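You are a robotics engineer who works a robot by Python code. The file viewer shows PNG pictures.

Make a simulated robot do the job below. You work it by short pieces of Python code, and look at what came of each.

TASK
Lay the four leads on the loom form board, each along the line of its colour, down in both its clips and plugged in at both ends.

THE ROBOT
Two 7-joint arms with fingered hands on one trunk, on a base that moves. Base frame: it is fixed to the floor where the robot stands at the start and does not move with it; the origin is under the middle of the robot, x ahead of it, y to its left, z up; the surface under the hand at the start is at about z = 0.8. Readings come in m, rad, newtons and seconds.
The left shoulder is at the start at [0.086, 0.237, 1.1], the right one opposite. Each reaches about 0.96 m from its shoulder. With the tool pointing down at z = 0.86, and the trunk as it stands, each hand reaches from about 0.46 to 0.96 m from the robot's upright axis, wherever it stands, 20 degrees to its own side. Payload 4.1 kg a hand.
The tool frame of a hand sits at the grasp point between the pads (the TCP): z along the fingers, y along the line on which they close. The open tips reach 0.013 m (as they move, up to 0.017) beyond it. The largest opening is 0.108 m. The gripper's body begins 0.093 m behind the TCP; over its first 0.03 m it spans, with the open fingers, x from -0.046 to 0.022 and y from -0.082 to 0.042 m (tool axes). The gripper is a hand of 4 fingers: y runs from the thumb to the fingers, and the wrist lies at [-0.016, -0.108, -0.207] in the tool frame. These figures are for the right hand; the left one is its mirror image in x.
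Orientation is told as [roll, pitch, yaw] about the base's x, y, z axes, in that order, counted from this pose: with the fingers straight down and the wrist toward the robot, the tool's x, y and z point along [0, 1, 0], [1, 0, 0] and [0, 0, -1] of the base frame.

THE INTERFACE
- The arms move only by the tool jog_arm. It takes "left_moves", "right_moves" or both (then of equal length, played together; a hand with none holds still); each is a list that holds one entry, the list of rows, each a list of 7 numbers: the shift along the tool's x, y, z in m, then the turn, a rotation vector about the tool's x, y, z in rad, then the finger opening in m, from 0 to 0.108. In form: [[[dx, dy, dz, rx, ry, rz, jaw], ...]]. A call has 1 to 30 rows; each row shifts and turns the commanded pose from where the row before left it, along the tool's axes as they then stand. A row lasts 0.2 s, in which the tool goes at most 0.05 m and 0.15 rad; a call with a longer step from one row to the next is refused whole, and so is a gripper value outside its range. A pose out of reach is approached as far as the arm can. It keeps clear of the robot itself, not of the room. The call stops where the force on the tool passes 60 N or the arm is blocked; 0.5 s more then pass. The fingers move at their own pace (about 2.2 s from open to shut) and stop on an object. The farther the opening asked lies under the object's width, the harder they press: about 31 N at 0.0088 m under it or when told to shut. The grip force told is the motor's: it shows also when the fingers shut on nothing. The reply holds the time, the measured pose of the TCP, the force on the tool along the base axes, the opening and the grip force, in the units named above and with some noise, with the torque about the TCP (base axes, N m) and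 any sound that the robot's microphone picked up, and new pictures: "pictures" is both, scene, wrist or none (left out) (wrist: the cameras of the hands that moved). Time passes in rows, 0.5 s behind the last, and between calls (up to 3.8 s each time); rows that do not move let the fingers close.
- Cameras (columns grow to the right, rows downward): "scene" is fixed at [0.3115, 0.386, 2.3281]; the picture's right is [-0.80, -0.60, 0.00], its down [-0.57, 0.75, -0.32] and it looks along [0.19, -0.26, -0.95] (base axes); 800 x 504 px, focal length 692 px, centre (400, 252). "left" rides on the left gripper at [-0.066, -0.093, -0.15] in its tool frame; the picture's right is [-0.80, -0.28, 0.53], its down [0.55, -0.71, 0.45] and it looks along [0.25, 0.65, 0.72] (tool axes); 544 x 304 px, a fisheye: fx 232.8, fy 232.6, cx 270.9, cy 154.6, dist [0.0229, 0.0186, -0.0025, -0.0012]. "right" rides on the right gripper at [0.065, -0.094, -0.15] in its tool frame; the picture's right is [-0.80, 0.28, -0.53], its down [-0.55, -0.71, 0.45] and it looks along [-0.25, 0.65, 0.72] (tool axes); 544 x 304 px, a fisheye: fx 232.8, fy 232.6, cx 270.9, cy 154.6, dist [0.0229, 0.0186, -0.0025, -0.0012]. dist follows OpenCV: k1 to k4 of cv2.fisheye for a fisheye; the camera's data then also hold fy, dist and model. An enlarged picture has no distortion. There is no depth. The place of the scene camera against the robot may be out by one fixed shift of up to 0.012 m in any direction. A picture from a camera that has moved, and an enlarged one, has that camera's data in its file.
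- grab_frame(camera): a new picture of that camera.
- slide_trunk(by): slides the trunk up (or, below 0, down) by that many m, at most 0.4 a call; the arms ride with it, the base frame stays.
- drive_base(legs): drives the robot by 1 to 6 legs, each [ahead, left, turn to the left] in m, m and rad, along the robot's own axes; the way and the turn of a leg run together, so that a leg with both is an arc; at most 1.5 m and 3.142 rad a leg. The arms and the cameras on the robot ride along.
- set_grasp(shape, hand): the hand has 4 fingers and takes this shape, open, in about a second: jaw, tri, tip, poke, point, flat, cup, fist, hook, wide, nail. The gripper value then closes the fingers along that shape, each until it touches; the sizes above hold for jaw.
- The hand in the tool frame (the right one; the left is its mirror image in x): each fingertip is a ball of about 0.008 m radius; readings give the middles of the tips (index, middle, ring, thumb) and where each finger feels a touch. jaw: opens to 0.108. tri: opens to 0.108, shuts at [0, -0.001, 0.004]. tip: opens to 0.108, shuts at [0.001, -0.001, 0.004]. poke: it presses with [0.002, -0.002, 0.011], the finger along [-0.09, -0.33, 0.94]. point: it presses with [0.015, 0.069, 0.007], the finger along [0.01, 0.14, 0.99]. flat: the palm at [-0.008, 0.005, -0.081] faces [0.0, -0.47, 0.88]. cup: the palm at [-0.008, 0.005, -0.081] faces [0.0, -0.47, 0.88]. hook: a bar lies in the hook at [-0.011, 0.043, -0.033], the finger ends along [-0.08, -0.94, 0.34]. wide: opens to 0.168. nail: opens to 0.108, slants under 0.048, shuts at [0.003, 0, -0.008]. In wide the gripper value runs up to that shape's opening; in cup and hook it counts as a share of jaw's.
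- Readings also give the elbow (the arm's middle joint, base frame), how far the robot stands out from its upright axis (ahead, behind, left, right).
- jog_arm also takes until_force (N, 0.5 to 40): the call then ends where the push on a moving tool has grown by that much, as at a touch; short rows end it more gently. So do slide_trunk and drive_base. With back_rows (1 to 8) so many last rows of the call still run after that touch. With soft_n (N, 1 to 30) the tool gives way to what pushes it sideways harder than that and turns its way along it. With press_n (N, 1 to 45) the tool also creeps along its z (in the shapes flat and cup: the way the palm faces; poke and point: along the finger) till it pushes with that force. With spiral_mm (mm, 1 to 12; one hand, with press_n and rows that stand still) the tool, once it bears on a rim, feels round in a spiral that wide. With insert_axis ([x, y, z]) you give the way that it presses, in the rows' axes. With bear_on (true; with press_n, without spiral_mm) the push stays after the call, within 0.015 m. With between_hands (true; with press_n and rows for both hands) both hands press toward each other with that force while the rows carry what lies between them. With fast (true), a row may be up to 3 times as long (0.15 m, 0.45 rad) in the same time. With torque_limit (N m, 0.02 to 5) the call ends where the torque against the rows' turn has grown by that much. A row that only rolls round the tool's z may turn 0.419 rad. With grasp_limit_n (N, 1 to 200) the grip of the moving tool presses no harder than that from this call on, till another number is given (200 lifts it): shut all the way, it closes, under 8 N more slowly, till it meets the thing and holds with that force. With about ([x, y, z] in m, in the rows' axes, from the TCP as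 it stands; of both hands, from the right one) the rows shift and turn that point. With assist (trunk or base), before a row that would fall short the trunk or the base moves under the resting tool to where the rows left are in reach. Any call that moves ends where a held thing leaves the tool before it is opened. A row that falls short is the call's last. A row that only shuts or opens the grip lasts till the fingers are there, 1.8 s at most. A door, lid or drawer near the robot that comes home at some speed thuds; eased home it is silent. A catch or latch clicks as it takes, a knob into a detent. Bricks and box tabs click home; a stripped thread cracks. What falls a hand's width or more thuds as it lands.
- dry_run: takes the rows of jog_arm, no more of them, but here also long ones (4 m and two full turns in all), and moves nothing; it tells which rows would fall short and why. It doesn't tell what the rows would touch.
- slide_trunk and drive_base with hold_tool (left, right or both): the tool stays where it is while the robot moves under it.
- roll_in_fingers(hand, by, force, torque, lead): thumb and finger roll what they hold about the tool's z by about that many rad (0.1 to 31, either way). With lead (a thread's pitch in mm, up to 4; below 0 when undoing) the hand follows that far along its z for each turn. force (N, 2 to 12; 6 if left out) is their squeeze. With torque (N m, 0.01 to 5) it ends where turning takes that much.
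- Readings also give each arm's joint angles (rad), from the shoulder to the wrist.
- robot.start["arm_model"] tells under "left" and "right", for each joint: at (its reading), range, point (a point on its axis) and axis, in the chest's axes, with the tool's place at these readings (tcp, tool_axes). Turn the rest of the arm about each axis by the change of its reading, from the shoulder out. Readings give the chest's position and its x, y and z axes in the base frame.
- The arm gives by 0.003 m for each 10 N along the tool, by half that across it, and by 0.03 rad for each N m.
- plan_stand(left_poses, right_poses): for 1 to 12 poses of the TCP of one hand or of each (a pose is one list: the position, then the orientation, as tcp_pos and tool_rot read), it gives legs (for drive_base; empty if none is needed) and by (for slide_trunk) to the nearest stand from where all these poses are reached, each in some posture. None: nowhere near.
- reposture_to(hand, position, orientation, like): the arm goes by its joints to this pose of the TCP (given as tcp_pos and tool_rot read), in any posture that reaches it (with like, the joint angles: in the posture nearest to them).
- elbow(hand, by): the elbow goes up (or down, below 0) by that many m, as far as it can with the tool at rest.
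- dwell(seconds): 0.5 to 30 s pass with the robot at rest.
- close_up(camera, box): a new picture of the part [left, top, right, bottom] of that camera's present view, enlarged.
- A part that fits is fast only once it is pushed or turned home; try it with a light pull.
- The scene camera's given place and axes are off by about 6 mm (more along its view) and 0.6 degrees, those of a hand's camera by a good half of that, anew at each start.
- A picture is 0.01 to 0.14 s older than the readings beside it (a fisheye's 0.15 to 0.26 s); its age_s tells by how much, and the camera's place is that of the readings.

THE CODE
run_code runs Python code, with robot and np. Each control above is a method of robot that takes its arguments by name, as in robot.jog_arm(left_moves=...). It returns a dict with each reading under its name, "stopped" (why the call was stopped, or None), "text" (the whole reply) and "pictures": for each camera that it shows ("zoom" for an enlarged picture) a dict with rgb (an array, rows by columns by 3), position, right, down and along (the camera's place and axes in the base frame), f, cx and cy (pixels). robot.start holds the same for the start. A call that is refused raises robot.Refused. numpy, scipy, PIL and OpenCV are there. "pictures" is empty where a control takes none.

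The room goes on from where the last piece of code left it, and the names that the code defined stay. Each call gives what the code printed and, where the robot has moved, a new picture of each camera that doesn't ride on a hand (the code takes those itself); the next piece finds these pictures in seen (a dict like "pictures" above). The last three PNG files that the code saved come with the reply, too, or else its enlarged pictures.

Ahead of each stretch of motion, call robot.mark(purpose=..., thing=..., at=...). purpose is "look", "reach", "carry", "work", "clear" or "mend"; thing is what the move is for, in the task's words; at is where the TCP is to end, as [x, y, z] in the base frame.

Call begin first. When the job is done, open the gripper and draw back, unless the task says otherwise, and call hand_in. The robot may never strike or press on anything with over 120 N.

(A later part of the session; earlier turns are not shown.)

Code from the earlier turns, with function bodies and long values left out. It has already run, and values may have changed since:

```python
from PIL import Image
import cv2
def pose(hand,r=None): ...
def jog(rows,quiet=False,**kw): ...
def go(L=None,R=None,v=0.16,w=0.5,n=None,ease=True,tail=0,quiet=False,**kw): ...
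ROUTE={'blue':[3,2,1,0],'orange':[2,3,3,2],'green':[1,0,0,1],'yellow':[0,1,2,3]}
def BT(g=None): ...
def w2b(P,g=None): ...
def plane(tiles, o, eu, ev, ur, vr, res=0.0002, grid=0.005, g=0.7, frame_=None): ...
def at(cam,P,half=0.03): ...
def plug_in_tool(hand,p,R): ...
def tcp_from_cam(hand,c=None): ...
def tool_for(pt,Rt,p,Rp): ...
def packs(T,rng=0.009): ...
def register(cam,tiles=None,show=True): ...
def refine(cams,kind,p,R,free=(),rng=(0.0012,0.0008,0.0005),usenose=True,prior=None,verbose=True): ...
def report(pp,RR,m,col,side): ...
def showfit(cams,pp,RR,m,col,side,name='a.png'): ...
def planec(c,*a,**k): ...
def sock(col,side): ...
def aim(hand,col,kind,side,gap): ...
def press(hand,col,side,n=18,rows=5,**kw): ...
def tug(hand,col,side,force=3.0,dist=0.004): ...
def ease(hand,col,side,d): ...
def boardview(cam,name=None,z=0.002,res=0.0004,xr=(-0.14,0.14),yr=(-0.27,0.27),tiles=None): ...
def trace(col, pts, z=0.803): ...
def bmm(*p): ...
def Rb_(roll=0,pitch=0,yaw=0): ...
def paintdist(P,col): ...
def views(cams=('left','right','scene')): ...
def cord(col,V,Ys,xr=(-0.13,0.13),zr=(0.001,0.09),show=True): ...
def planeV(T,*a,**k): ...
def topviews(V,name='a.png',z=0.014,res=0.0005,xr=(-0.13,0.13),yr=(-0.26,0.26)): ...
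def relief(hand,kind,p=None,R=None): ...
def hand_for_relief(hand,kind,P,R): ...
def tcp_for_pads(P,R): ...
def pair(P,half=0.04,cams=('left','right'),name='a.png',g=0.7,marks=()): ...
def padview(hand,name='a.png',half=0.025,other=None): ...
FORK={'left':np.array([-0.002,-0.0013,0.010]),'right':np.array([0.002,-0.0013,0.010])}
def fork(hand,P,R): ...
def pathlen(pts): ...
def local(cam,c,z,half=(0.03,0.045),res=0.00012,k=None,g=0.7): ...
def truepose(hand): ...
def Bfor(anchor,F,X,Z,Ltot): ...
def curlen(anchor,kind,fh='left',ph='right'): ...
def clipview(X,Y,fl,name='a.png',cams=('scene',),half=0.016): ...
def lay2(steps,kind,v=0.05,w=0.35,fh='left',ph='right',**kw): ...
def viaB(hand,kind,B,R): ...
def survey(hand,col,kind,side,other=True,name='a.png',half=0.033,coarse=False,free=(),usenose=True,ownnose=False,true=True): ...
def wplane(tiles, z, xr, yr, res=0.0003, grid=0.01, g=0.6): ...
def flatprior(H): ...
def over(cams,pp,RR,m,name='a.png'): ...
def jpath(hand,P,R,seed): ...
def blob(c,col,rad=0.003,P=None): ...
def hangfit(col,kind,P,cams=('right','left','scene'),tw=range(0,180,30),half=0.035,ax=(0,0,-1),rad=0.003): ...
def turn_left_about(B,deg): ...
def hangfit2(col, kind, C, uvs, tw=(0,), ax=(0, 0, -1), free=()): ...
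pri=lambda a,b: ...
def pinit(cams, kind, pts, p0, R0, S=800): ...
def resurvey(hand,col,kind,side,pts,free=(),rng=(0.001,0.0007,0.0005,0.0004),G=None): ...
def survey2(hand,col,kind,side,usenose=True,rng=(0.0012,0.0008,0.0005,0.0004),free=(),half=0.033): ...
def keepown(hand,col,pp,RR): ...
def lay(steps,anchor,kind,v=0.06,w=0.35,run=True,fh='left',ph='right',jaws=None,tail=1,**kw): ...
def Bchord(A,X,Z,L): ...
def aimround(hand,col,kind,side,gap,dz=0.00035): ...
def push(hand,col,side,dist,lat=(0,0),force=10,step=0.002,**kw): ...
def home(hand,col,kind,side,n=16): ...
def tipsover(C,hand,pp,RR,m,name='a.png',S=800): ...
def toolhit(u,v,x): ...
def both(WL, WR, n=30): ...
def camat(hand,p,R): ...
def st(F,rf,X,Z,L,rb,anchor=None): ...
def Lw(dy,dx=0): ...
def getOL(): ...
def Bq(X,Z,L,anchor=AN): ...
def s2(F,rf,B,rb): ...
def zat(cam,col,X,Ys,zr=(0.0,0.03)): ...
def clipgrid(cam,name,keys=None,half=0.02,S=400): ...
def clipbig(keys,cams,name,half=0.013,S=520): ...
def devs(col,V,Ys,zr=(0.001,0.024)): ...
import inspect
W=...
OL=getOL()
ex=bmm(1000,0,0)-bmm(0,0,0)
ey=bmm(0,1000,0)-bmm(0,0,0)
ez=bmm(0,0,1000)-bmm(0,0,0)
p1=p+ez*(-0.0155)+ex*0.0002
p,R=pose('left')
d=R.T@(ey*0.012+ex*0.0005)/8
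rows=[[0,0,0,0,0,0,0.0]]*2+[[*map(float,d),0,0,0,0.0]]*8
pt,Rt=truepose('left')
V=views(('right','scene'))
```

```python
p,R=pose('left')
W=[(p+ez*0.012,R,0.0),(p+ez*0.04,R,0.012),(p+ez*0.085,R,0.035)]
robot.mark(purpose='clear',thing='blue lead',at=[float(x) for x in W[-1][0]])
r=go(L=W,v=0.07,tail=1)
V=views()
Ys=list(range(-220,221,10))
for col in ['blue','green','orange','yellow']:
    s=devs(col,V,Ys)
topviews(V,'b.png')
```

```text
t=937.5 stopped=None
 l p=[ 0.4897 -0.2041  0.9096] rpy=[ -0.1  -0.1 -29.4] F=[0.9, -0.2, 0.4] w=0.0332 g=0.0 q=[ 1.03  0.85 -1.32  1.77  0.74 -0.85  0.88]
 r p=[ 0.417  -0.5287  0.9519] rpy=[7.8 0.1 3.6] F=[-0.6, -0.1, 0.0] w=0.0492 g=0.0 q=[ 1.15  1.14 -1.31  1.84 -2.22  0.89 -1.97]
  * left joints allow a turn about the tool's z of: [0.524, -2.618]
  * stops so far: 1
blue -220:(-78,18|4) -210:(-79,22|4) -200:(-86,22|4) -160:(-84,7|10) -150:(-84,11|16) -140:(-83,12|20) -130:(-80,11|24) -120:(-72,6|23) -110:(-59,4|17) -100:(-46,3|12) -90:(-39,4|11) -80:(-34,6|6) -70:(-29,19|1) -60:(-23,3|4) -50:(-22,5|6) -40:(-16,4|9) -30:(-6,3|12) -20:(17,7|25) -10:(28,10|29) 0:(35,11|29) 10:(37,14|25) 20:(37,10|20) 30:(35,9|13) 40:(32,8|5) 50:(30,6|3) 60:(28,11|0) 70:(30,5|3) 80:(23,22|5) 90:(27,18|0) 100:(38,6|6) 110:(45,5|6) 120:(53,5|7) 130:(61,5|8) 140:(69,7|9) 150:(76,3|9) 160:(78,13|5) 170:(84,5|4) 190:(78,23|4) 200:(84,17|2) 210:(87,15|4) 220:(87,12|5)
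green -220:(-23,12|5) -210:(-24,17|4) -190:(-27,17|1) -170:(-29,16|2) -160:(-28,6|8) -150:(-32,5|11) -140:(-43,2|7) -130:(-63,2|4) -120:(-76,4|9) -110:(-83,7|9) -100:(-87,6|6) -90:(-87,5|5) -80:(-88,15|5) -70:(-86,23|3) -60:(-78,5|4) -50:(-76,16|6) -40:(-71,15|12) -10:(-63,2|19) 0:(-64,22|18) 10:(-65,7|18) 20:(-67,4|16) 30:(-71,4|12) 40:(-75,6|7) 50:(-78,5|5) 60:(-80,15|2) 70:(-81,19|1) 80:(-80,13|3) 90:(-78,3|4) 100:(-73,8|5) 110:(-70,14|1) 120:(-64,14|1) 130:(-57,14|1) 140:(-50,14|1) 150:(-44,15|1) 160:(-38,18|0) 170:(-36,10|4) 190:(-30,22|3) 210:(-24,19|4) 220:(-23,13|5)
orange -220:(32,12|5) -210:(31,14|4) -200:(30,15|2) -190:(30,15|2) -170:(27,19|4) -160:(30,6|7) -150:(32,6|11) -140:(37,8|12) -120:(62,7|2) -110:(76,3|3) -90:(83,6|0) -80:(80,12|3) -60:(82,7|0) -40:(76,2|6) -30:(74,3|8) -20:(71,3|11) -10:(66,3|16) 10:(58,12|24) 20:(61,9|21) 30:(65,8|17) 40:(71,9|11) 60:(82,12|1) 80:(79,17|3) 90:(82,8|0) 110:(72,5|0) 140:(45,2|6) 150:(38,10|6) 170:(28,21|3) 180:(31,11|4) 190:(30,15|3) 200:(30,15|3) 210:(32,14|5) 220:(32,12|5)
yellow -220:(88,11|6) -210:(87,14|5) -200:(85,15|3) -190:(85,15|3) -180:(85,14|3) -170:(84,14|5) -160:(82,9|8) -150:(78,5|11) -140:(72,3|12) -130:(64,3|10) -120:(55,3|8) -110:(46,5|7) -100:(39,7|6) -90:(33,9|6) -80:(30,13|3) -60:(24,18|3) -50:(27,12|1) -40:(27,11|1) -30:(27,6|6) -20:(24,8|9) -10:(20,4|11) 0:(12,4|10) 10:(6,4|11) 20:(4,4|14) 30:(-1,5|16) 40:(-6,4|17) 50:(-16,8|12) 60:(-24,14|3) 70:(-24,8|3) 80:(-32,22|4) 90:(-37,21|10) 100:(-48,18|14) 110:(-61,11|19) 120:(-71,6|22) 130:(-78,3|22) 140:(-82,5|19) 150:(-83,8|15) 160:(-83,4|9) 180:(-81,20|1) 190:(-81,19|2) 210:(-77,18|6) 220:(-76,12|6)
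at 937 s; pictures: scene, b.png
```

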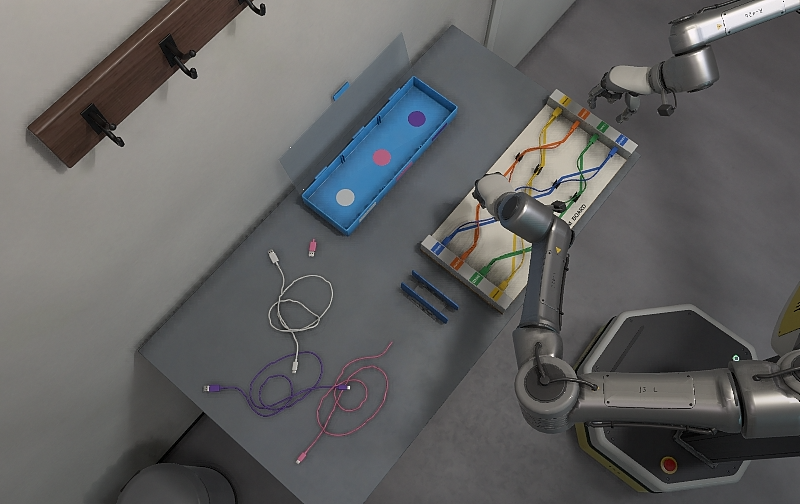

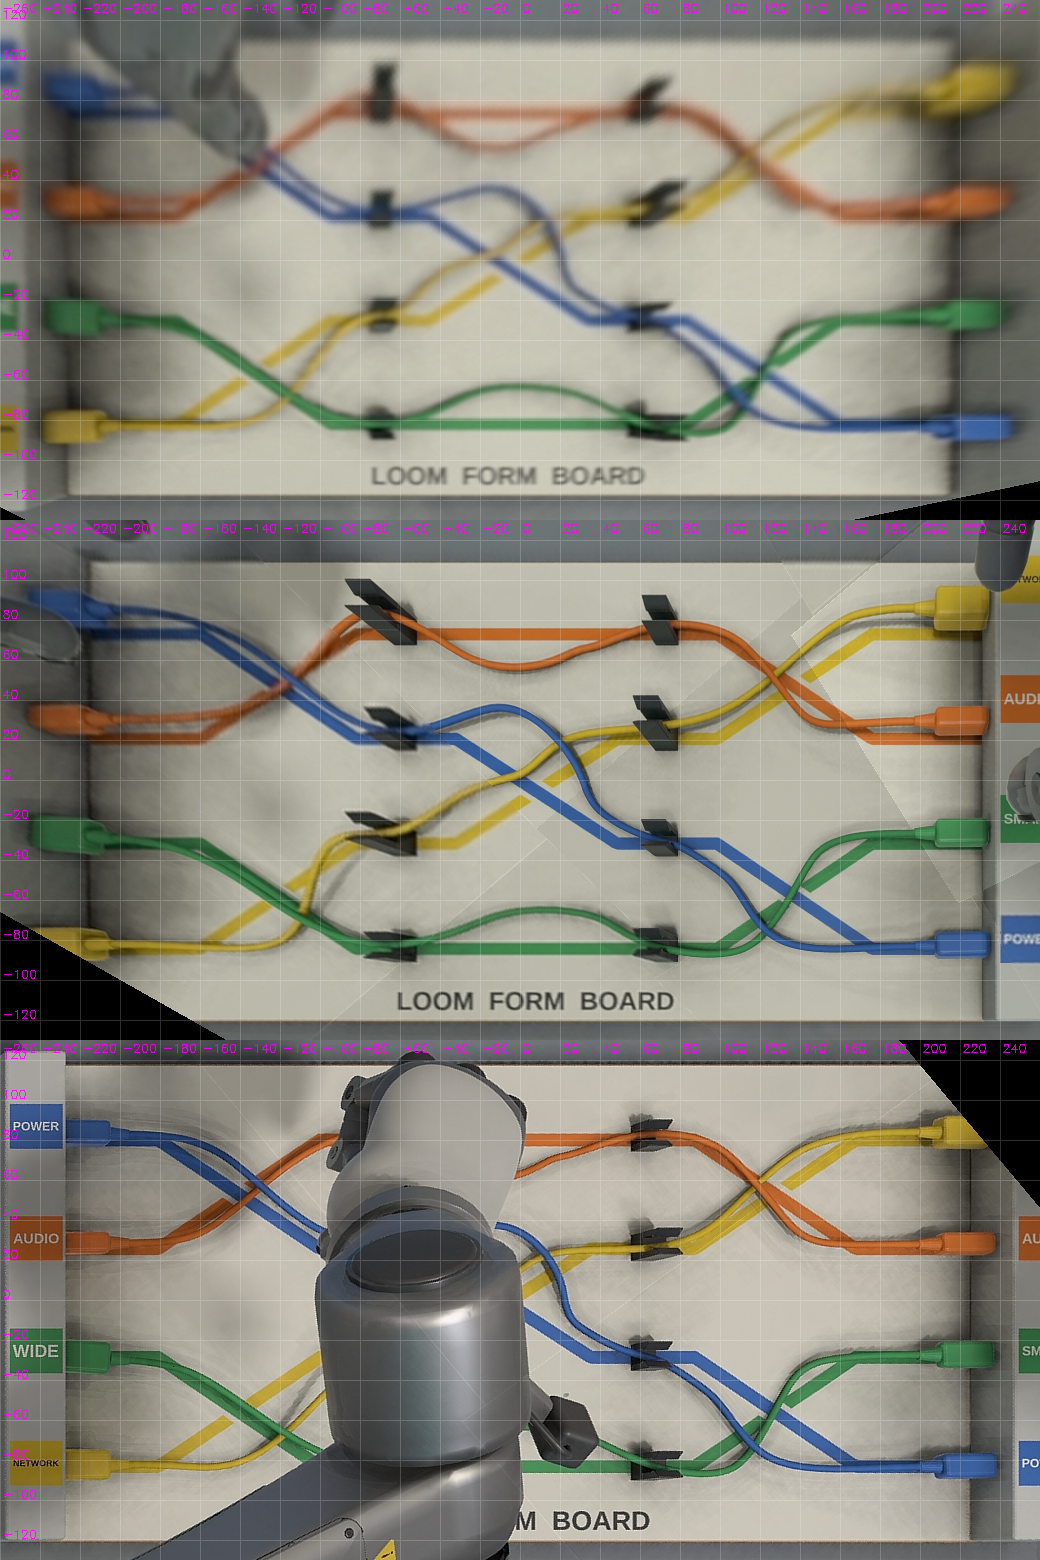

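```python
from scipy.optimize import minimize
from scipy.interpolate import splprep, splev
pts=np.array([(82.8,200),(82.8,185),(82.5,170),(76,150),(69,140),(61,130),(53,120),(45,110),(38,100),(32,85),(29.5,68),(30,50),(32,40),(35,30),(37,20),(37,10),(35,0),(28,-10),(17,-20),(-6,-30),(-16,-40),(-22,-50),(-28,-68),(-34,-80),(-39,-90),(-46,-100),(-59,-110),(-72,-120),(-80,-130),(-83,-140),(-84,-160),(-82.8,-180),(-82.8,-200)],float)
def resamp(pts,N):
    tck,u=splprep(pts.T,s=8); q=np.array(splev(np.linspace(0,1,2000),tck)).T; s=np.r_[0,np.cumsum(np.linalg.norm(np.diff(q,axis=0),axis=1))]
    t=np.linspace(0,s[-1],N+1); return np.c_[np.interp(t,s,q[:,0]),np.interp(t,s,q[:,1])],s[-1]
N=70; q0,Lc=resamp(pts,N); print('len',Lc)
def shape(th,L):
    d=L/N; return np.vstack([[82.8,200],np.array([82.8,200])+np.cumsum(np.c_[np.sin(th),-np.cos(th)]*d,0)])
def solve(q,L):
    dq=np.diff(q,axis=0); th=np.arctan2(dq[:,0],-dq[:,1])
    def E(th): 
        t=np.r_[0,th,0]; w=np.ones(N+1); w[0]=w[-1]=2; return float(np.sum(w*np.diff(t)**2))*10
    def ceq(th): return (shape(th,L)[-1]-np.array([-82.8,-200]))/10
    def cin(th):
        P=shape(th,L); o=[]
        for X,Y in((27.6,68.4),(-27.6,-68.4)):
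            m=np.abs(P[:,1]-Y)<40
            for dy in(-6,6):
                x=np.interp(-(Y+dy),-P[m,1],P[m,0]); o+=[2.6-(x-X),2.6+(x-X)]
        return np.array(o)/10
    r_=minimize(E,th,constraints=[{'type':'eq','fun':ceq},{'type':'ineq','fun':cin}],method='SLSQP',options={'maxiter':400,'ftol':1e-9})
    P=shape(r_.x,L); dv=paintdist(np.c_[P/1000,np.zeros(len(P))],'blue')*1e3
    return P,r_.fun,[round(float(dv[m].max())) for m in (P[:,1]>68,np.abs(P[:,1])<68,P[:,1]<-68)]
alt=np.array([(82.8,200),(81,185),(70,165),(52,150),(35,132),(26,110),(25,90),(27.6,68),(31,50),(33,30),(29,10),(17,-8),(0,-23),(-16,-40),(-22,-50),(-28,-68),(-34,-80),(-39,-90),(-46,-100),(-59,-110),(-72,-120),(-80,-130),(-83,-140),(-84,-160),(-82.8,-180),(-82.8,-200)],float)
im=np.full((500,1000,3),255,np.uint8)
def drw(P,c): cv2.polylines(im,[np.c_[500-2.2*P[:,1],250-2.2*P[:,0]].astype(np.int32)],False,c,2,cv2.LINE_AA)
drw(q0,(0,0,255))
for g_,c in((q0,(255,0,0)),(resamp(alt,N)[0],(0,160,0))):
    P,e,dv=solve(g_,Lc); print(e,dv); drw(P,c)
try:
    print(ROUTE['blue'])
except Exception as e: print(e)
Image.fromarray(im).save('a.png')
```

```text
len 465.8760821430854
4.505639645386043 [10, 35, 13]
4.5056396439689035 [10, 35, 13]
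[3, 2, 1, 0]
at 937 s; pictures: a.png
```

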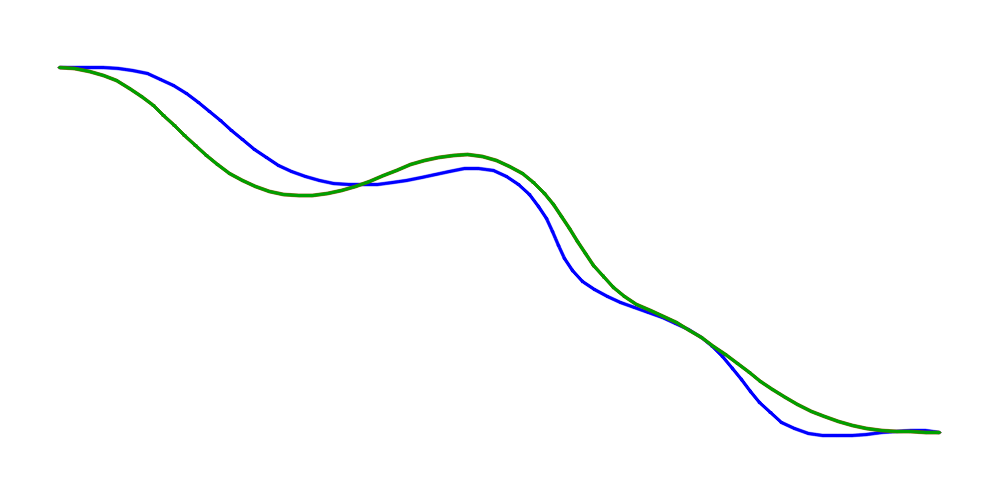

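```python
dL=Lc/N; P00=np.array([82.8,200.]); PEND=np.array([-82.8,-200.])
def fg(th,Pp,k,pin,visc=0.0,gap=2.6):
    T_=np.c_[np.sin(th),-np.cos(th)]*dL; P=np.vstack([P00,P00+np.cumsum(T_,0)])
    t=np.r_[0,th,0]; w=np.ones(N+1); w[0]=w[-1]=2; df=np.diff(t)
    E=0.5*np.sum(w*df**2)/dL; g=(w[:-1]*df[:-1]-w[1:]*df[1:])/dL
    Gp=np.zeros_like(P); kp=0.02
    e=P[-1]-PEND; E+=0.5*kp*e@e; Gp[-1]+=kp*e
    if pin is not None:
        e=P[pin[0]]-pin[1]; E+=0.5*kp*e@e; Gp[pin[0]]+=kp*e
    for X,Y in((27.6,68.4),(-27.6,-68.4)):
        for dy in(-6,6):
            y=Y+dy; i=np.where((P[:-1,1]>=y)&(P[1:,1]<y))[0]
            if len(i)==0: continue
            i=i[0]; a=(P[i,1]-y)/(P[i,1]-P[i+1,1]); x=P[i,0]+a*(P[i+1,0]-P[i,0]); sl=(P[i+1,0]-P[i,0])/(P[i+1,1]-P[i,1])
            v=abs(x-X)-gap
            if v>0:
                E+=0.5*kp*v*v; f=kp*v*np.sign(x-X)
                Gp[i]+=f*(1-a)*np.array([1,-sl]); Gp[i+1]+=f*a*np.array([1,-sl])
    D=P-Pp; n_=np.sqrt((D**2).sum(1)+0.02**2); E+=k*dL*n_.sum()+0.5*visc*(D**2).sum(); Gp+=k*dL*D/n_[:,None]+visc*D
    S_=np.cumsum(Gp[::-1],0)[::-1][1:]
    g=g+dL*(S_[:,0]*np.cos(th)+S_[:,1]*np.sin(th))
    return E*1e3,g*1e3
def step(th,k,pin,Pp=None,visc=0):
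    Pp=shape(th,Lc) if Pp is None else Pp
    return minimize(fg,th,args=(Pp,k,pin,visc),jac=True,method='BFGS',options={'maxiter':600,'gtol':1e-4}).x
def dvs(th):
    P=shape(th,Lc); dv=paintdist(np.c_[P/1000,np.zeros(len(P))],'blue')*1e3
    return [round(float(dv[m].max()),1) for m in (P[:,1]>68,np.abs(P[:,1])<68,P[:,1]<-68)]
def drag(th,k,a,path_,ns=6):
    P=shape(th,Lc); i=int(np.argmin(np.linalg.norm(P-a,axis=1))); s0=P[i].copy(); cur=np.zeros(2)
    for d_ in path_:
        for j in range(1,ns+1): th=step(th,k,(i,s0+cur+np.array(d_)*j/ns))
        cur=cur+np.array(d_)
    thp=th.copy()
    for j in range(6): th=step(th,k,None,visc=2e-6*(j<4))
    return thp,th
dq=np.diff(q0,axis=0); th0=np.arctan2(dq[:,0],-dq[:,1])
import time
for k in [2e-6,5e-6,1e-5,2e-5,4e-5]:
    t0=time.time(); th=th0.copy()
    for j in range(3): th=step(th,k,None)
    a,b=drag(th,k,np.array([38,98.7]),[(0.8,10.3)],ns=4)
    print(k,dvs(th),dvs(a),dvs(b),round(time.time()-t0,1))
```

```text
2e-06 [5.1, 33.1, 23.9] [15.8, 19.8, 23.9] [14.0, 25.2, 24.0] 2.4
5e-06 [9.5, 32.9, 23.3] [18.7, 20.4, 23.2] [18.5, 20.6, 23.2] 1.7
1e-05 [9.5, 32.2, 23.1] [18.6, 21.9, 22.9] [18.4, 21.9, 22.9] 1.6
2e-05 [9.4, 29.9, 22.9] [18.6, 21.6, 22.8] [18.5, 21.7, 22.7] 1.8
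4e-05 [9.4, 29.9, 23.2] [18.4, 21.2, 23.1] [18.3, 21.2, 23.1] 2.8
at 937 s; pictures: none, as the robot has not moved
```

```python
cands={'repeat further':((38,98.7),[(2,18)]),
 'inner 47,113->28,128':((47,113),[(-19,15)]),
 'inner 47,113->20,128':((47,113),[(-27,15)]),
 'inner 40,102->20,118':((40,102),[(-20,16)]),
 'inner 40,102->22,124':((40,102),[(-18,22)]),
 'outer 69,140->92,135':((69,140),[(23,-5)]),
 'outer 47,113->72,115':((47,113),[(25,2)]),
 'mid 37,10 -> 30,25':((37,10),[(-7,15)]),
 'mid 17,-20 -> 0,-8':((17,-20),[(-17,12)]),
 'mid 28,-10 -> 0,0':((28,-10),[(-28,10)]),
 }
for k in [0.7e-6,1e-6,1.4e-6]:
    th=th0.copy()
    for j in range(3): th=step(th,k,None)
    a,b=drag(th,k,np.array([38,98.7]),[(0.8,10.3)],ns=4)
    print('k',k,dvs(th),dvs(a),dvs(b))
    for nm,(a_,pa) in cands.items():
        a2,b2=drag(b,k,np.array(a_,float),pa,ns=5)
        print('   ',nm,dvs(a2),'->',dvs(b2))
```

```text
k 7e-07 [4.4, 31.6, 24.1] [12.6, 25.9, 14.1] [10.9, 33.3, 14.0]
    repeat further [16.2, 12.5, 11.7] -> [15.6, 30.4, 12.1]
    inner 47,113->28,128 [34.9, 15.0, 11.4] -> [18.1, 29.2, 11.4]
    inner 47,113->20,128 [40.2, 10.9, 10.7] -> [18.2, 29.2, 11.3]
    inner 40,102->20,118 [34.9, 11.0, 10.6] -> [18.2, 29.2, 11.3]
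    inner 40,102->22,124 [40.2, 9.4, 10.0] -> [18.2, 29.2, 11.3]
    outer 69,140->92,135 [16.4, 32.3, 13.9] -> [5.5, 37.0, 13.9]
    outer 47,113->72,115 [22.7, 19.8, 13.9] -> [9.5, 34.1, 13.9]
    mid 37,10 -> 30,25 [28.6, 16.6, 9.6] -> [18.2, 29.2, 11.3]
    mid 17,-20 -> 0,-8 [25.7, 12.4, 17.1] -> [17.4, 28.8, 13.8]
    mid 28,-10 -> 0,0 [22.5, 8.5, 27.4] -> [14.5, 24.7, 24.2]
k 1e-06 [3.4, 31.9, 24.1] [13.0, 18.9, 24.1] [8.6, 27.8, 24.2]
    repeat further [14.8, 12.4, 11.9] -> [17.5, 28.7, 11.8]
    inner 47,113->28,128 [32.6, 16.9, 11.9] -> [21.4, 26.0, 11.8]
    inner 47,113->20,128 [38.2, 11.8, 11.0] -> [21.8, 26.2, 11.1]
    inner 40,102->20,118 [33.9, 11.4, 10.8] -> [21.8, 26.2, 11.0]
    inner 40,102->22,124 [39.1, 9.9, 10.4] -> [21.8, 26.2, 11.0]
    outer 69,140->92,135 [18.6, 27.1, 24.2] -> [2.4, 32.5, 24.2]
    outer 47,113->72,115 [23.8, 12.4, 24.2] -> [36.7, 10.1, 24.2]
    mid 37,10 -> 30,25 [28.9, 15.4, 13.1] -> [21.0, 25.9, 13.0]
    mid 17,-20 -> 0,-8 [22.8, 8.8, 24.6] -> [16.9, 22.7, 24.2]
    mid 28,-10 -> 0,0 [18.8, 7.8, 32.2] -> [12.3, 18.7, 31.7]
k 1.4e-06 [2.0, 32.2, 24.0] [13.7, 19.3, 24.0] [7.4, 28.1, 24.1]
    repeat further [15.3, 12.5, 12.4] -> [17.6, 27.9, 12.4]
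    inner 47,113->28,128 [31.4, 17.7, 13.0] -> [25.5, 21.3, 12.9]
    inner 47,113->20,128 [37.2, 13.1, 11.3] -> [26.5, 21.2, 11.3]
    inner 40,102->20,118 [33.5, 11.9, 11.0] -> [26.7, 21.2, 11.0]
    inner 40,102->22,124 [38.5, 10.2, 10.6] -> [26.8, 21.2, 10.8]
    outer 69,140->92,135 [20.5, 27.1, 24.1] -> [20.6, 27.6, 24.2]
    outer 47,113->72,115 [24.5, 12.7, 24.1] -> [36.4, 10.5, 24.3]
    mid 37,10 -> 30,25 [28.3, 15.5, 13.4] -> [24.7, 21.8, 13.3]
    mid 17,-20 -> 0,-8 [21.3, 9.2, 24.7] -> [18.9, 20.4, 24.3]
    mid 28,-10 -> 0,0 [17.5, 7.8, 32.2] -> [13.9, 17.0, 31.7]
at 937 s; pictures: none, as the robot has not moved
```

```python
base_={}
for k in [0.9e-6,1.2e-6,1.5e-6]:
    th=th0.copy()
    for j in range(3): th=step(th,k,None)
    base_[k]=drag(th,k,np.array([38,98.7]),[(0.8,10.3)],ns=4)[1]
    print(k,dvs(base_[k]))
t0=time.time()
for a_ in [(4,-25),(10,-22)]:
    for d_ in [(0,12),(-6,12),(-12,12),(-4,17),(-10,17),(-16,17),(-10,22)]:
        o=[]
        for k,b in base_.items():
            a2,b2=drag(b,k,np.array(a_,float),[d_],ns=4); o.append(dvs(b2))
        P=shape(b,Lc); i=int(np.argmin(np.linalg.norm(P-np.array(a_),axis=1)))
        print(a_,P[i].round(0),d_,dvs(a2),'->',o)
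    if time.time()-t0>100: break
```

```text
9e-07 [11.1, 32.9, 14.0]
1.2e-06 [8.1, 27.9, 24.2]
1.5e-06 [7.5, 28.2, 23.8]
(4, -25) [  8. -29.] (0, 12) [22.5, 22.4, 10.5] -> [[20.5, 27.3, 11.1], [22.3, 25.3, 10.9], [22.1, 25.0, 10.7]]
(4, -25) [  8. -29.] (-6, 12) [20.2, 19.4, 15.1] -> [[20.5, 27.3, 11.1], [20.6, 25.3, 14.1], [20.0, 25.2, 14.3]]
(4, -25) [  8. -29.] (-12, 12) [19.4, 15.1, 19.9] -> [[20.5, 27.2, 11.3], [19.9, 26.1, 14.2], [19.0, 25.7, 15.8]]
(4, -25) [  8. -29.] (-4, 17) [30.1, 13.1, 9.8] -> [[20.5, 27.3, 11.1], [24.4, 23.7, 10.8], [26.7, 21.0, 10.6]]
(4, -25) [  8. -29.] (-10, 17) [27.4, 11.6, 11.1] -> [[20.5, 27.3, 11.1], [24.0, 23.7, 11.3], [25.5, 21.6, 11.1]]
(4, -25) [  8. -29.] (-16, 17) [24.8, 9.5, 13.5] -> [[20.5, 27.3, 11.1], [22.6, 23.9, 13.9], [23.5, 22.4, 13.6]]
(4, -25) [  8. -29.] (-10, 22) [34.7, 9.1, 9.7] -> [[20.5, 27.3, 11.1], [24.4, 23.7, 10.9], [27.8, 20.2, 10.6]]
(10, -22) [ 13. -25.] (0, 12) [23.5, 21.5, 10.6] -> [[20.5, 27.3, 11.1], [22.6, 25.1, 10.9], [22.9, 24.3, 10.7]]
(10, -22) [ 13. -25.] (-6, 12) [21.6, 18.2, 15.8] -> [[20.5, 27.3, 11.1], [20.9, 25.1, 14.1], [21.1, 24.2, 14.6]]
(10, -22) [ 13. -25.] (-12, 12) [20.5, 14.0, 20.7] -> [[20.3, 27.1, 11.6], [20.1, 26.1, 14.2], [19.7, 25.2, 15.8]]
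(10, -22) [ 13. -25.] (-4, 17) [29.9, 13.7, 9.8] -> [[20.5, 27.3, 11.1], [24.4, 23.7, 10.8], [26.6, 21.0, 10.6]]
(10, -22) [ 13. -25.] (-10, 17) [28.1, 11.0, 11.9] -> [[20.5, 27.3, 11.1], [23.8, 23.6, 11.8], [25.7, 21.2, 11.7]]
(10, -22) [ 13. -25.] (-16, 17) [27.2, 8.2, 16.3] -> [[20.5, 27.3, 11.1], [22.8, 23.7, 14.1], [24.6, 21.4, 14.3]]
(10, -22) [ 13. -25.] (-10, 22) [34.8, 9.9, 9.7] -> [[20.5, 27.3, 11.1], [24.4, 23.7, 10.8], [27.8, 20.1, 10.6]]
at 937 s; pictures: none, as the robot has not moved
```

```python
base_.pop(0.9e-6)
k=1.0e-6; th=th0.copy()
for j in range(3): th=step(th,k,None)
base_[k]=drag(th,k,np.array([38,98.7]),[(0.8,10.3)],ns=4)[1]
t0=time.time()
for a_,ds in [((47,113),[(-12,6),(-16,4),(-16,8),(-20,4),(-20,8),(-24,2),(-24,6)]),((40,102),[(-14,6),(-18,6),(-14,10),(-20,2)]),((34,25),[(-10,0),(-12,4),(-16,0),(-16,4),(-8,6)])]:
    for d_ in ds:
        o=[]
        for k in sorted(base_):
            b=base_[k]; a2,b2=drag(b,k,np.array(a_,float),[d_],ns=4); o.append(dvs(b2))
        P=shape(b,Lc); i=int(np.argmin(np.linalg.norm(P-np.array(a_),axis=1)))
        print(a_,P[i].round(0),d_,dvs(a2),'->',o)
    if time.time()-t0>130: break
```

```text
(47, 113) [ 37. 122.] (-12, 6) [20.6, 27.7, 15.1] -> [[18.6, 28.0, 13.7], [18.4, 28.4, 13.8], [18.3, 27.9, 14.6]]
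(47, 113) [ 37. 122.] (-16, 4) [22.4, 27.5, 14.1] -> [[19.6, 27.0, 13.7], [19.4, 27.3, 13.8], [19.0, 27.7, 14.0]]
(47, 113) [ 37. 122.] (-16, 8) [24.9, 25.1, 14.2] -> [[20.7, 26.0, 13.6], [21.7, 25.2, 13.8], [21.7, 25.3, 14.1]]
(47, 113) [ 37. 122.] (-20, 4) [25.3, 25.0, 13.9] -> [[20.8, 25.9, 13.4], [21.8, 25.0, 13.7], [21.7, 25.3, 13.8]]
(47, 113) [ 37. 122.] (-20, 8) [27.8, 22.5, 13.8] -> [[21.1, 25.9, 12.6], [23.2, 23.7, 13.2], [23.9, 22.9, 13.8]]
(47, 113) [ 37. 122.] (-24, 2) [26.8, 23.5, 13.9] -> [[21.0, 25.9, 12.9], [22.7, 24.1, 13.5], [23.1, 23.9, 13.8]]
(47, 113) [ 37. 122.] (-24, 6) [29.3, 21.1, 13.5] -> [[21.3, 26.0, 12.1], [23.5, 23.5, 12.6], [25.0, 21.9, 13.5]]
(40, 102) [ 27. 105.] (-14, 6) [21.5, 23.7, 13.9] -> [[20.8, 26.0, 13.1], [21.4, 25.2, 13.6], [21.7, 25.0, 13.8]]
(40, 102) [ 27. 105.] (-18, 6) [23.7, 20.6, 12.9] -> [[21.4, 26.0, 11.8], [23.5, 23.7, 12.2], [24.0, 22.9, 12.8]]
(40, 102) [ 27. 105.] (-14, 10) [25.7, 20.4, 13.3] -> [[21.3, 26.0, 11.9], [23.6, 23.6, 12.4], [24.6, 22.1, 13.2]]
(40, 102) [ 27. 105.] (-20, 2) [22.8, 21.4, 13.4] -> [[21.2, 26.0, 12.3], [22.9, 24.1, 12.7], [23.3, 23.5, 13.3]]
(34, 25) [37. 27.] (-10, 0) [10.2, 30.2, 24.3] -> [[10.1, 27.9, 24.2], [9.8, 28.1, 24.2], [9.3, 28.2, 24.2]]
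(34, 25) [37. 27.] (-12, 4) [17.3, 25.6, 24.3] -> [[14.8, 24.6, 24.2], [14.8, 24.5, 24.2], [14.7, 24.5, 24.1]]
(34, 25) [37. 27.] (-16, 0) [10.0, 30.9, 24.3] -> [[10.1, 27.9, 24.2], [9.7, 28.1, 24.2], [9.1, 28.3, 24.1]]
(34, 25) [37. 27.] (-16, 4) [16.2, 11.0, 33.5] -> [[12.0, 18.9, 31.7], [11.9, 16.2, 33.4], [12.4, 15.3, 33.4]]
(34, 25) [37. 27.] (-8, 6) [19.9, 21.4, 24.1] -> [[16.4, 23.0, 24.1], [16.8, 22.6, 24.1], [17.3, 22.2, 24.1]]
at 937 s; pictures: none, as the robot has not moved
```

```python
im=np.full((500,1000,3),255,np.uint8); drw(q0,(0,0,255))
for a_,ds in [((45,110),[(-15,10),(-17,13),(-19,13),(-19,16),(-22,16)])]:
    for d_ in ds:
        o=[]
        for k in (1e-6,1.3e-6,1.8e-6):
            a2,b2=drag(th0.copy(),k,np.array(a_,float),[d_],ns=5); o.append(dvs(b2))
        P=shape(th0,Lc); i=int(np.argmin(np.linalg.norm(P-np.array(a_),axis=1)))
        Pa=shape(a2,Lc)
        print(a_,P[i].round(0),d_,dvs(a2),'->',o,'slack up',round(i*dL-np.linalg.norm(Pa[i]-P00),1))
        if d_==(-19,16): drw(Pa,(255,0,0)); drw(shape(b2,Lc),(0,160,0))
Image.fromarray(im).save('a.png')
```

```text
(45, 110) [ 46. 112.] (-15, 10) [12.2, 23.2, 23.9] -> [[13.3, 31.1, 14.0], [12.0, 25.5, 23.9], [12.0, 25.0, 23.9]] slack up 5.8
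(45, 110) [ 46. 112.] (-17, 13) [15.5, 19.7, 23.4] -> [[15.6, 29.5, 13.9], [15.9, 28.8, 14.1], [15.1, 22.9, 23.4]] slack up 7.2
(45, 110) [ 46. 112.] (-19, 13) [17.2, 20.2, 23.2] -> [[16.4, 28.9, 13.8], [16.8, 28.2, 14.0], [16.4, 22.3, 23.1]] slack up 6.0
(45, 110) [ 46. 112.] (-19, 16) [18.9, 19.9, 16.9] -> [[17.8, 27.9, 13.7], [18.5, 26.8, 14.1], [19.2, 24.1, 16.5]] slack up 8.4
(45, 110) [ 46. 112.] (-22, 16) [21.4, 20.8, 16.1] -> [[18.9, 27.1, 13.7], [19.9, 25.8, 13.9], [20.8, 23.2, 15.8]] slack up 6.5
at 937 s; pictures: a.png
```

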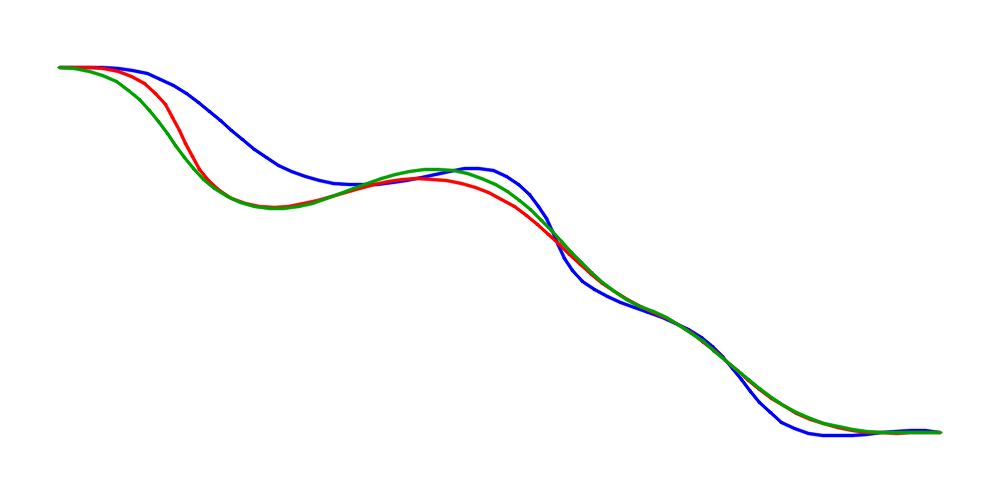

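```python
OL=np.array([-1.0,-0.3,0.6])
Rf=Rb_(0,0,-29)
F=np.array([45,110,18.])
p,R=pose('left')
pe=fork('left',bmm(*(F+OL)),Rf)
W=[(pe+ez*0.022,Rf,0.0),(pe,Rf,0.0)]
robot.mark(purpose='reach',thing='blue lead (first span, to even out its slack)',at=[float(x) for x in pe])
r=go(L=W,v=0.06,tail=1,grasp_limit_n=2.5)
pt,Rt=truepose('left'); print('fork true',w2b(pt+Rt@FORK['left'])*1e3, r['left_fingertips'])
V=views()
o=cord('blue',V,list(range(90,135,4)),zr=(0.001,0.024))
pair(bmm(45,110,7),half=0.035,cams=('left','right'),name='a.png')
```

```text
t=939.6 stopped=None
 l p=[ 0.4967 -0.2066  0.8416] rpy=[  0.3   0.1 -31.2] F=[-0.5, -0.8, 0.0] w=0.0000 g=2.0 q=[ 0.97  0.77 -1.37  1.62  0.68 -0.74  0.83]
 r p=[ 0.4169 -0.5288  0.9519] rpy=[7.8 0.1 3.6] F=[-0.3, 0.5, 0.3] w=0.0492 g=0.0 q=[ 1.15  1.14 -1.3   1.85 -2.21  0.89 -1.97]
  * left joints allow a turn about the tool's z of: [0.349, -2.618]
  * stops so far: 1
fork true [ 46.6074875  109.2658016   16.96684935] [[-0.0018, 0.003, 0.0031], [0.0097, -0.0038, -0.0532], [0.0266, -0.0086, -0.0622], [-0.0011, -0.0091, 0.0032]]
Y 90 score 1.4 [(26.4, 16.3, 78.0)]
Y 94 score 1.4 [(28.9, 15.0, 80.0)]
Y 98 score 2.0 [(36.9, 7.0, 16.0)]
Y 102 score 2.0 [(39.7, 4.6, 45.0)]
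Y 106 score 2.0 [(42.4, 4.4, 55.0)]
Y 110 score 2.0 [(44.8, 1.7, 3.0)]
Y 114 score 1.0 []
Y 118 score 2.0 []
Y 122 score 1.2 []
Y 126 score 1.0 []
Y 130 score 1.0 []
Y 134 score 1.4 [(57.8, 22.6, 9.0)]
at 949 s; pictures: scene, a.png
```

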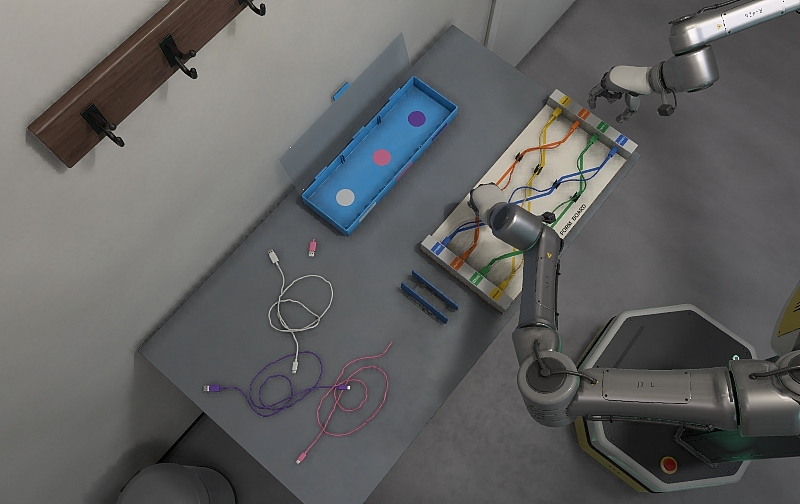

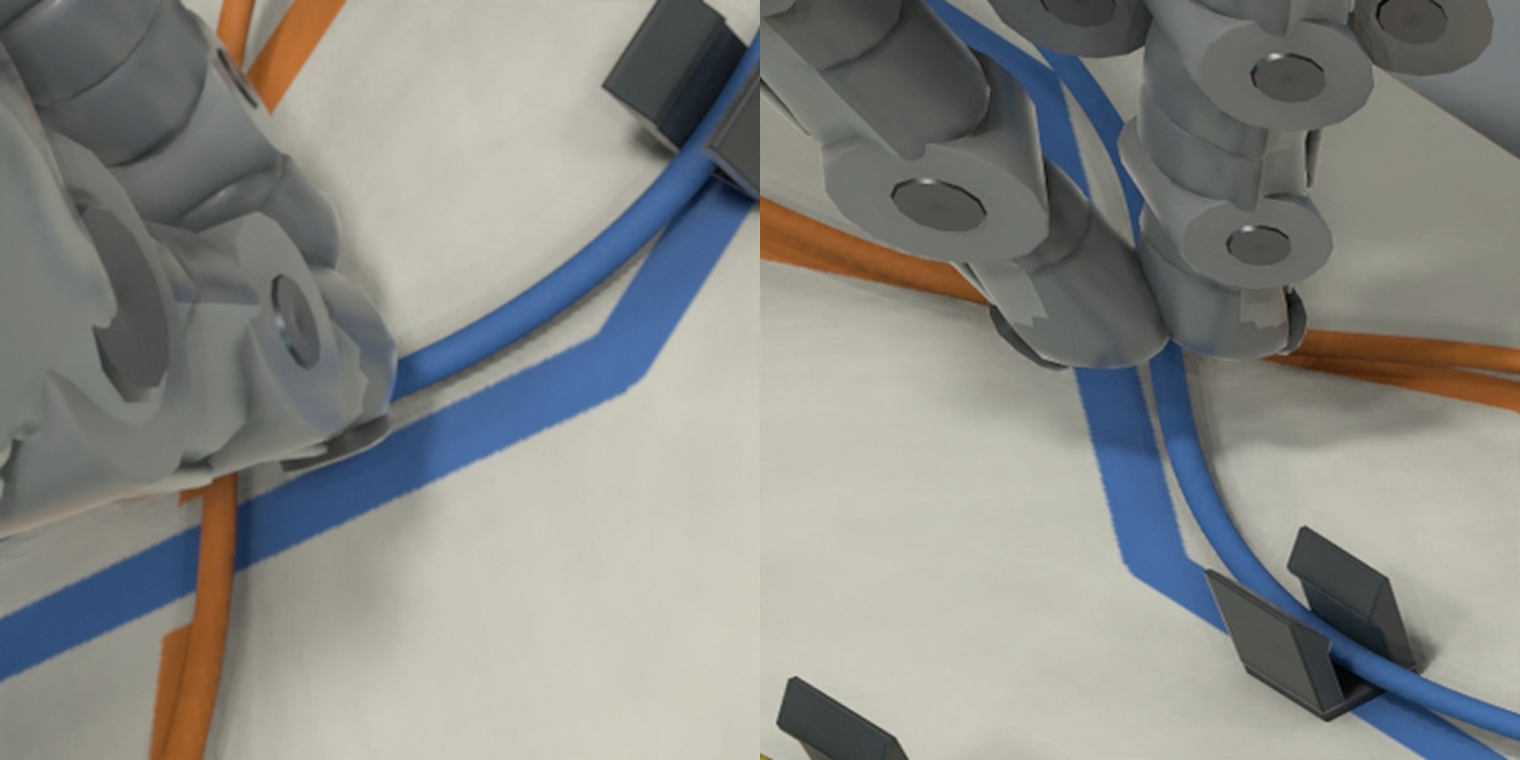

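```python
p,R=pose('left')
p1=p+ez*(-0.0125)
robot.mark(purpose='work',thing='blue lead (even out its slack along the line)',at=[float(x) for x in p1+ey*0.015-ex*0.020])
r=go(L=[(p1,R,0.0)],v=0.04,n=4,until_force=4,quiet=True)
p,R=pose('left')
d=R.T@(ey*0.015-ex*0.020)/13
rows=[[0,0,0,0,0,0,0.0]]*2+[[*map(float,d),0,0,0,0.0]]*13
r=jog({'left':rows},press_n=2.5,insert_axis=[float(x) for x in R.T@np.array([0,0,-1.])])
pt,Rt=truepose('left'); print('fork true',w2b(pt+Rt@FORK['left'])*1e3)
pair(bmm(30,110,6),half=0.05,cams=('left','right'),name='a.png')
V=views(('right','scene'))
s=devs('blue',V,list(range(-170,190,10)))
topviews(V,'b.png')
```

```text
t=953.7 stopped=None
 l p=[ 0.478  -0.1905  0.8244] rpy=[  0.2   0.1 -31.2] F=[1.8, -1.1, 4.2] w=0.0000 g=1.9 q=[ 0.91  0.8  -1.36  1.66  0.62 -0.72  0.85]
 r p=[ 0.4169 -0.5289  0.9519] rpy=[7.8 0.1 3.6] F=[0.3, 0.2, -0.4] w=0.0492 g=0.1 q=[ 1.15  1.14 -1.31  1.84 -2.21  0.89 -1.97]
  * left joints allow a turn about the tool's z of: [0.349, -2.793]
  * stops so far: 1
fork true [ 26.04330543 124.3348557    0.64113863]
blue -160:(-84,10|10) -150:(-84,12|16) -140:(-83,12|20) -130:(-80,11|23) -120:(-72,7|23) -110:(-59,6|17) -100:(-46,5|12) -90:(-39,5|11) -80:(-34,6|6) -70:(-28,18|1) -60:(-24,3|4) -50:(-22,8|6) -40:(-16,6|8) -30:(-9,4|9) -20:(5,5|15) -10:(15,7|18) 0:(22,9|19) 10:(26,12|16) 20:(30,8|14) 30:(31,7|9) 40:(30,6|3) 50:(22,20|5)
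at 954 s; pictures: scene, a.png, b.png
```

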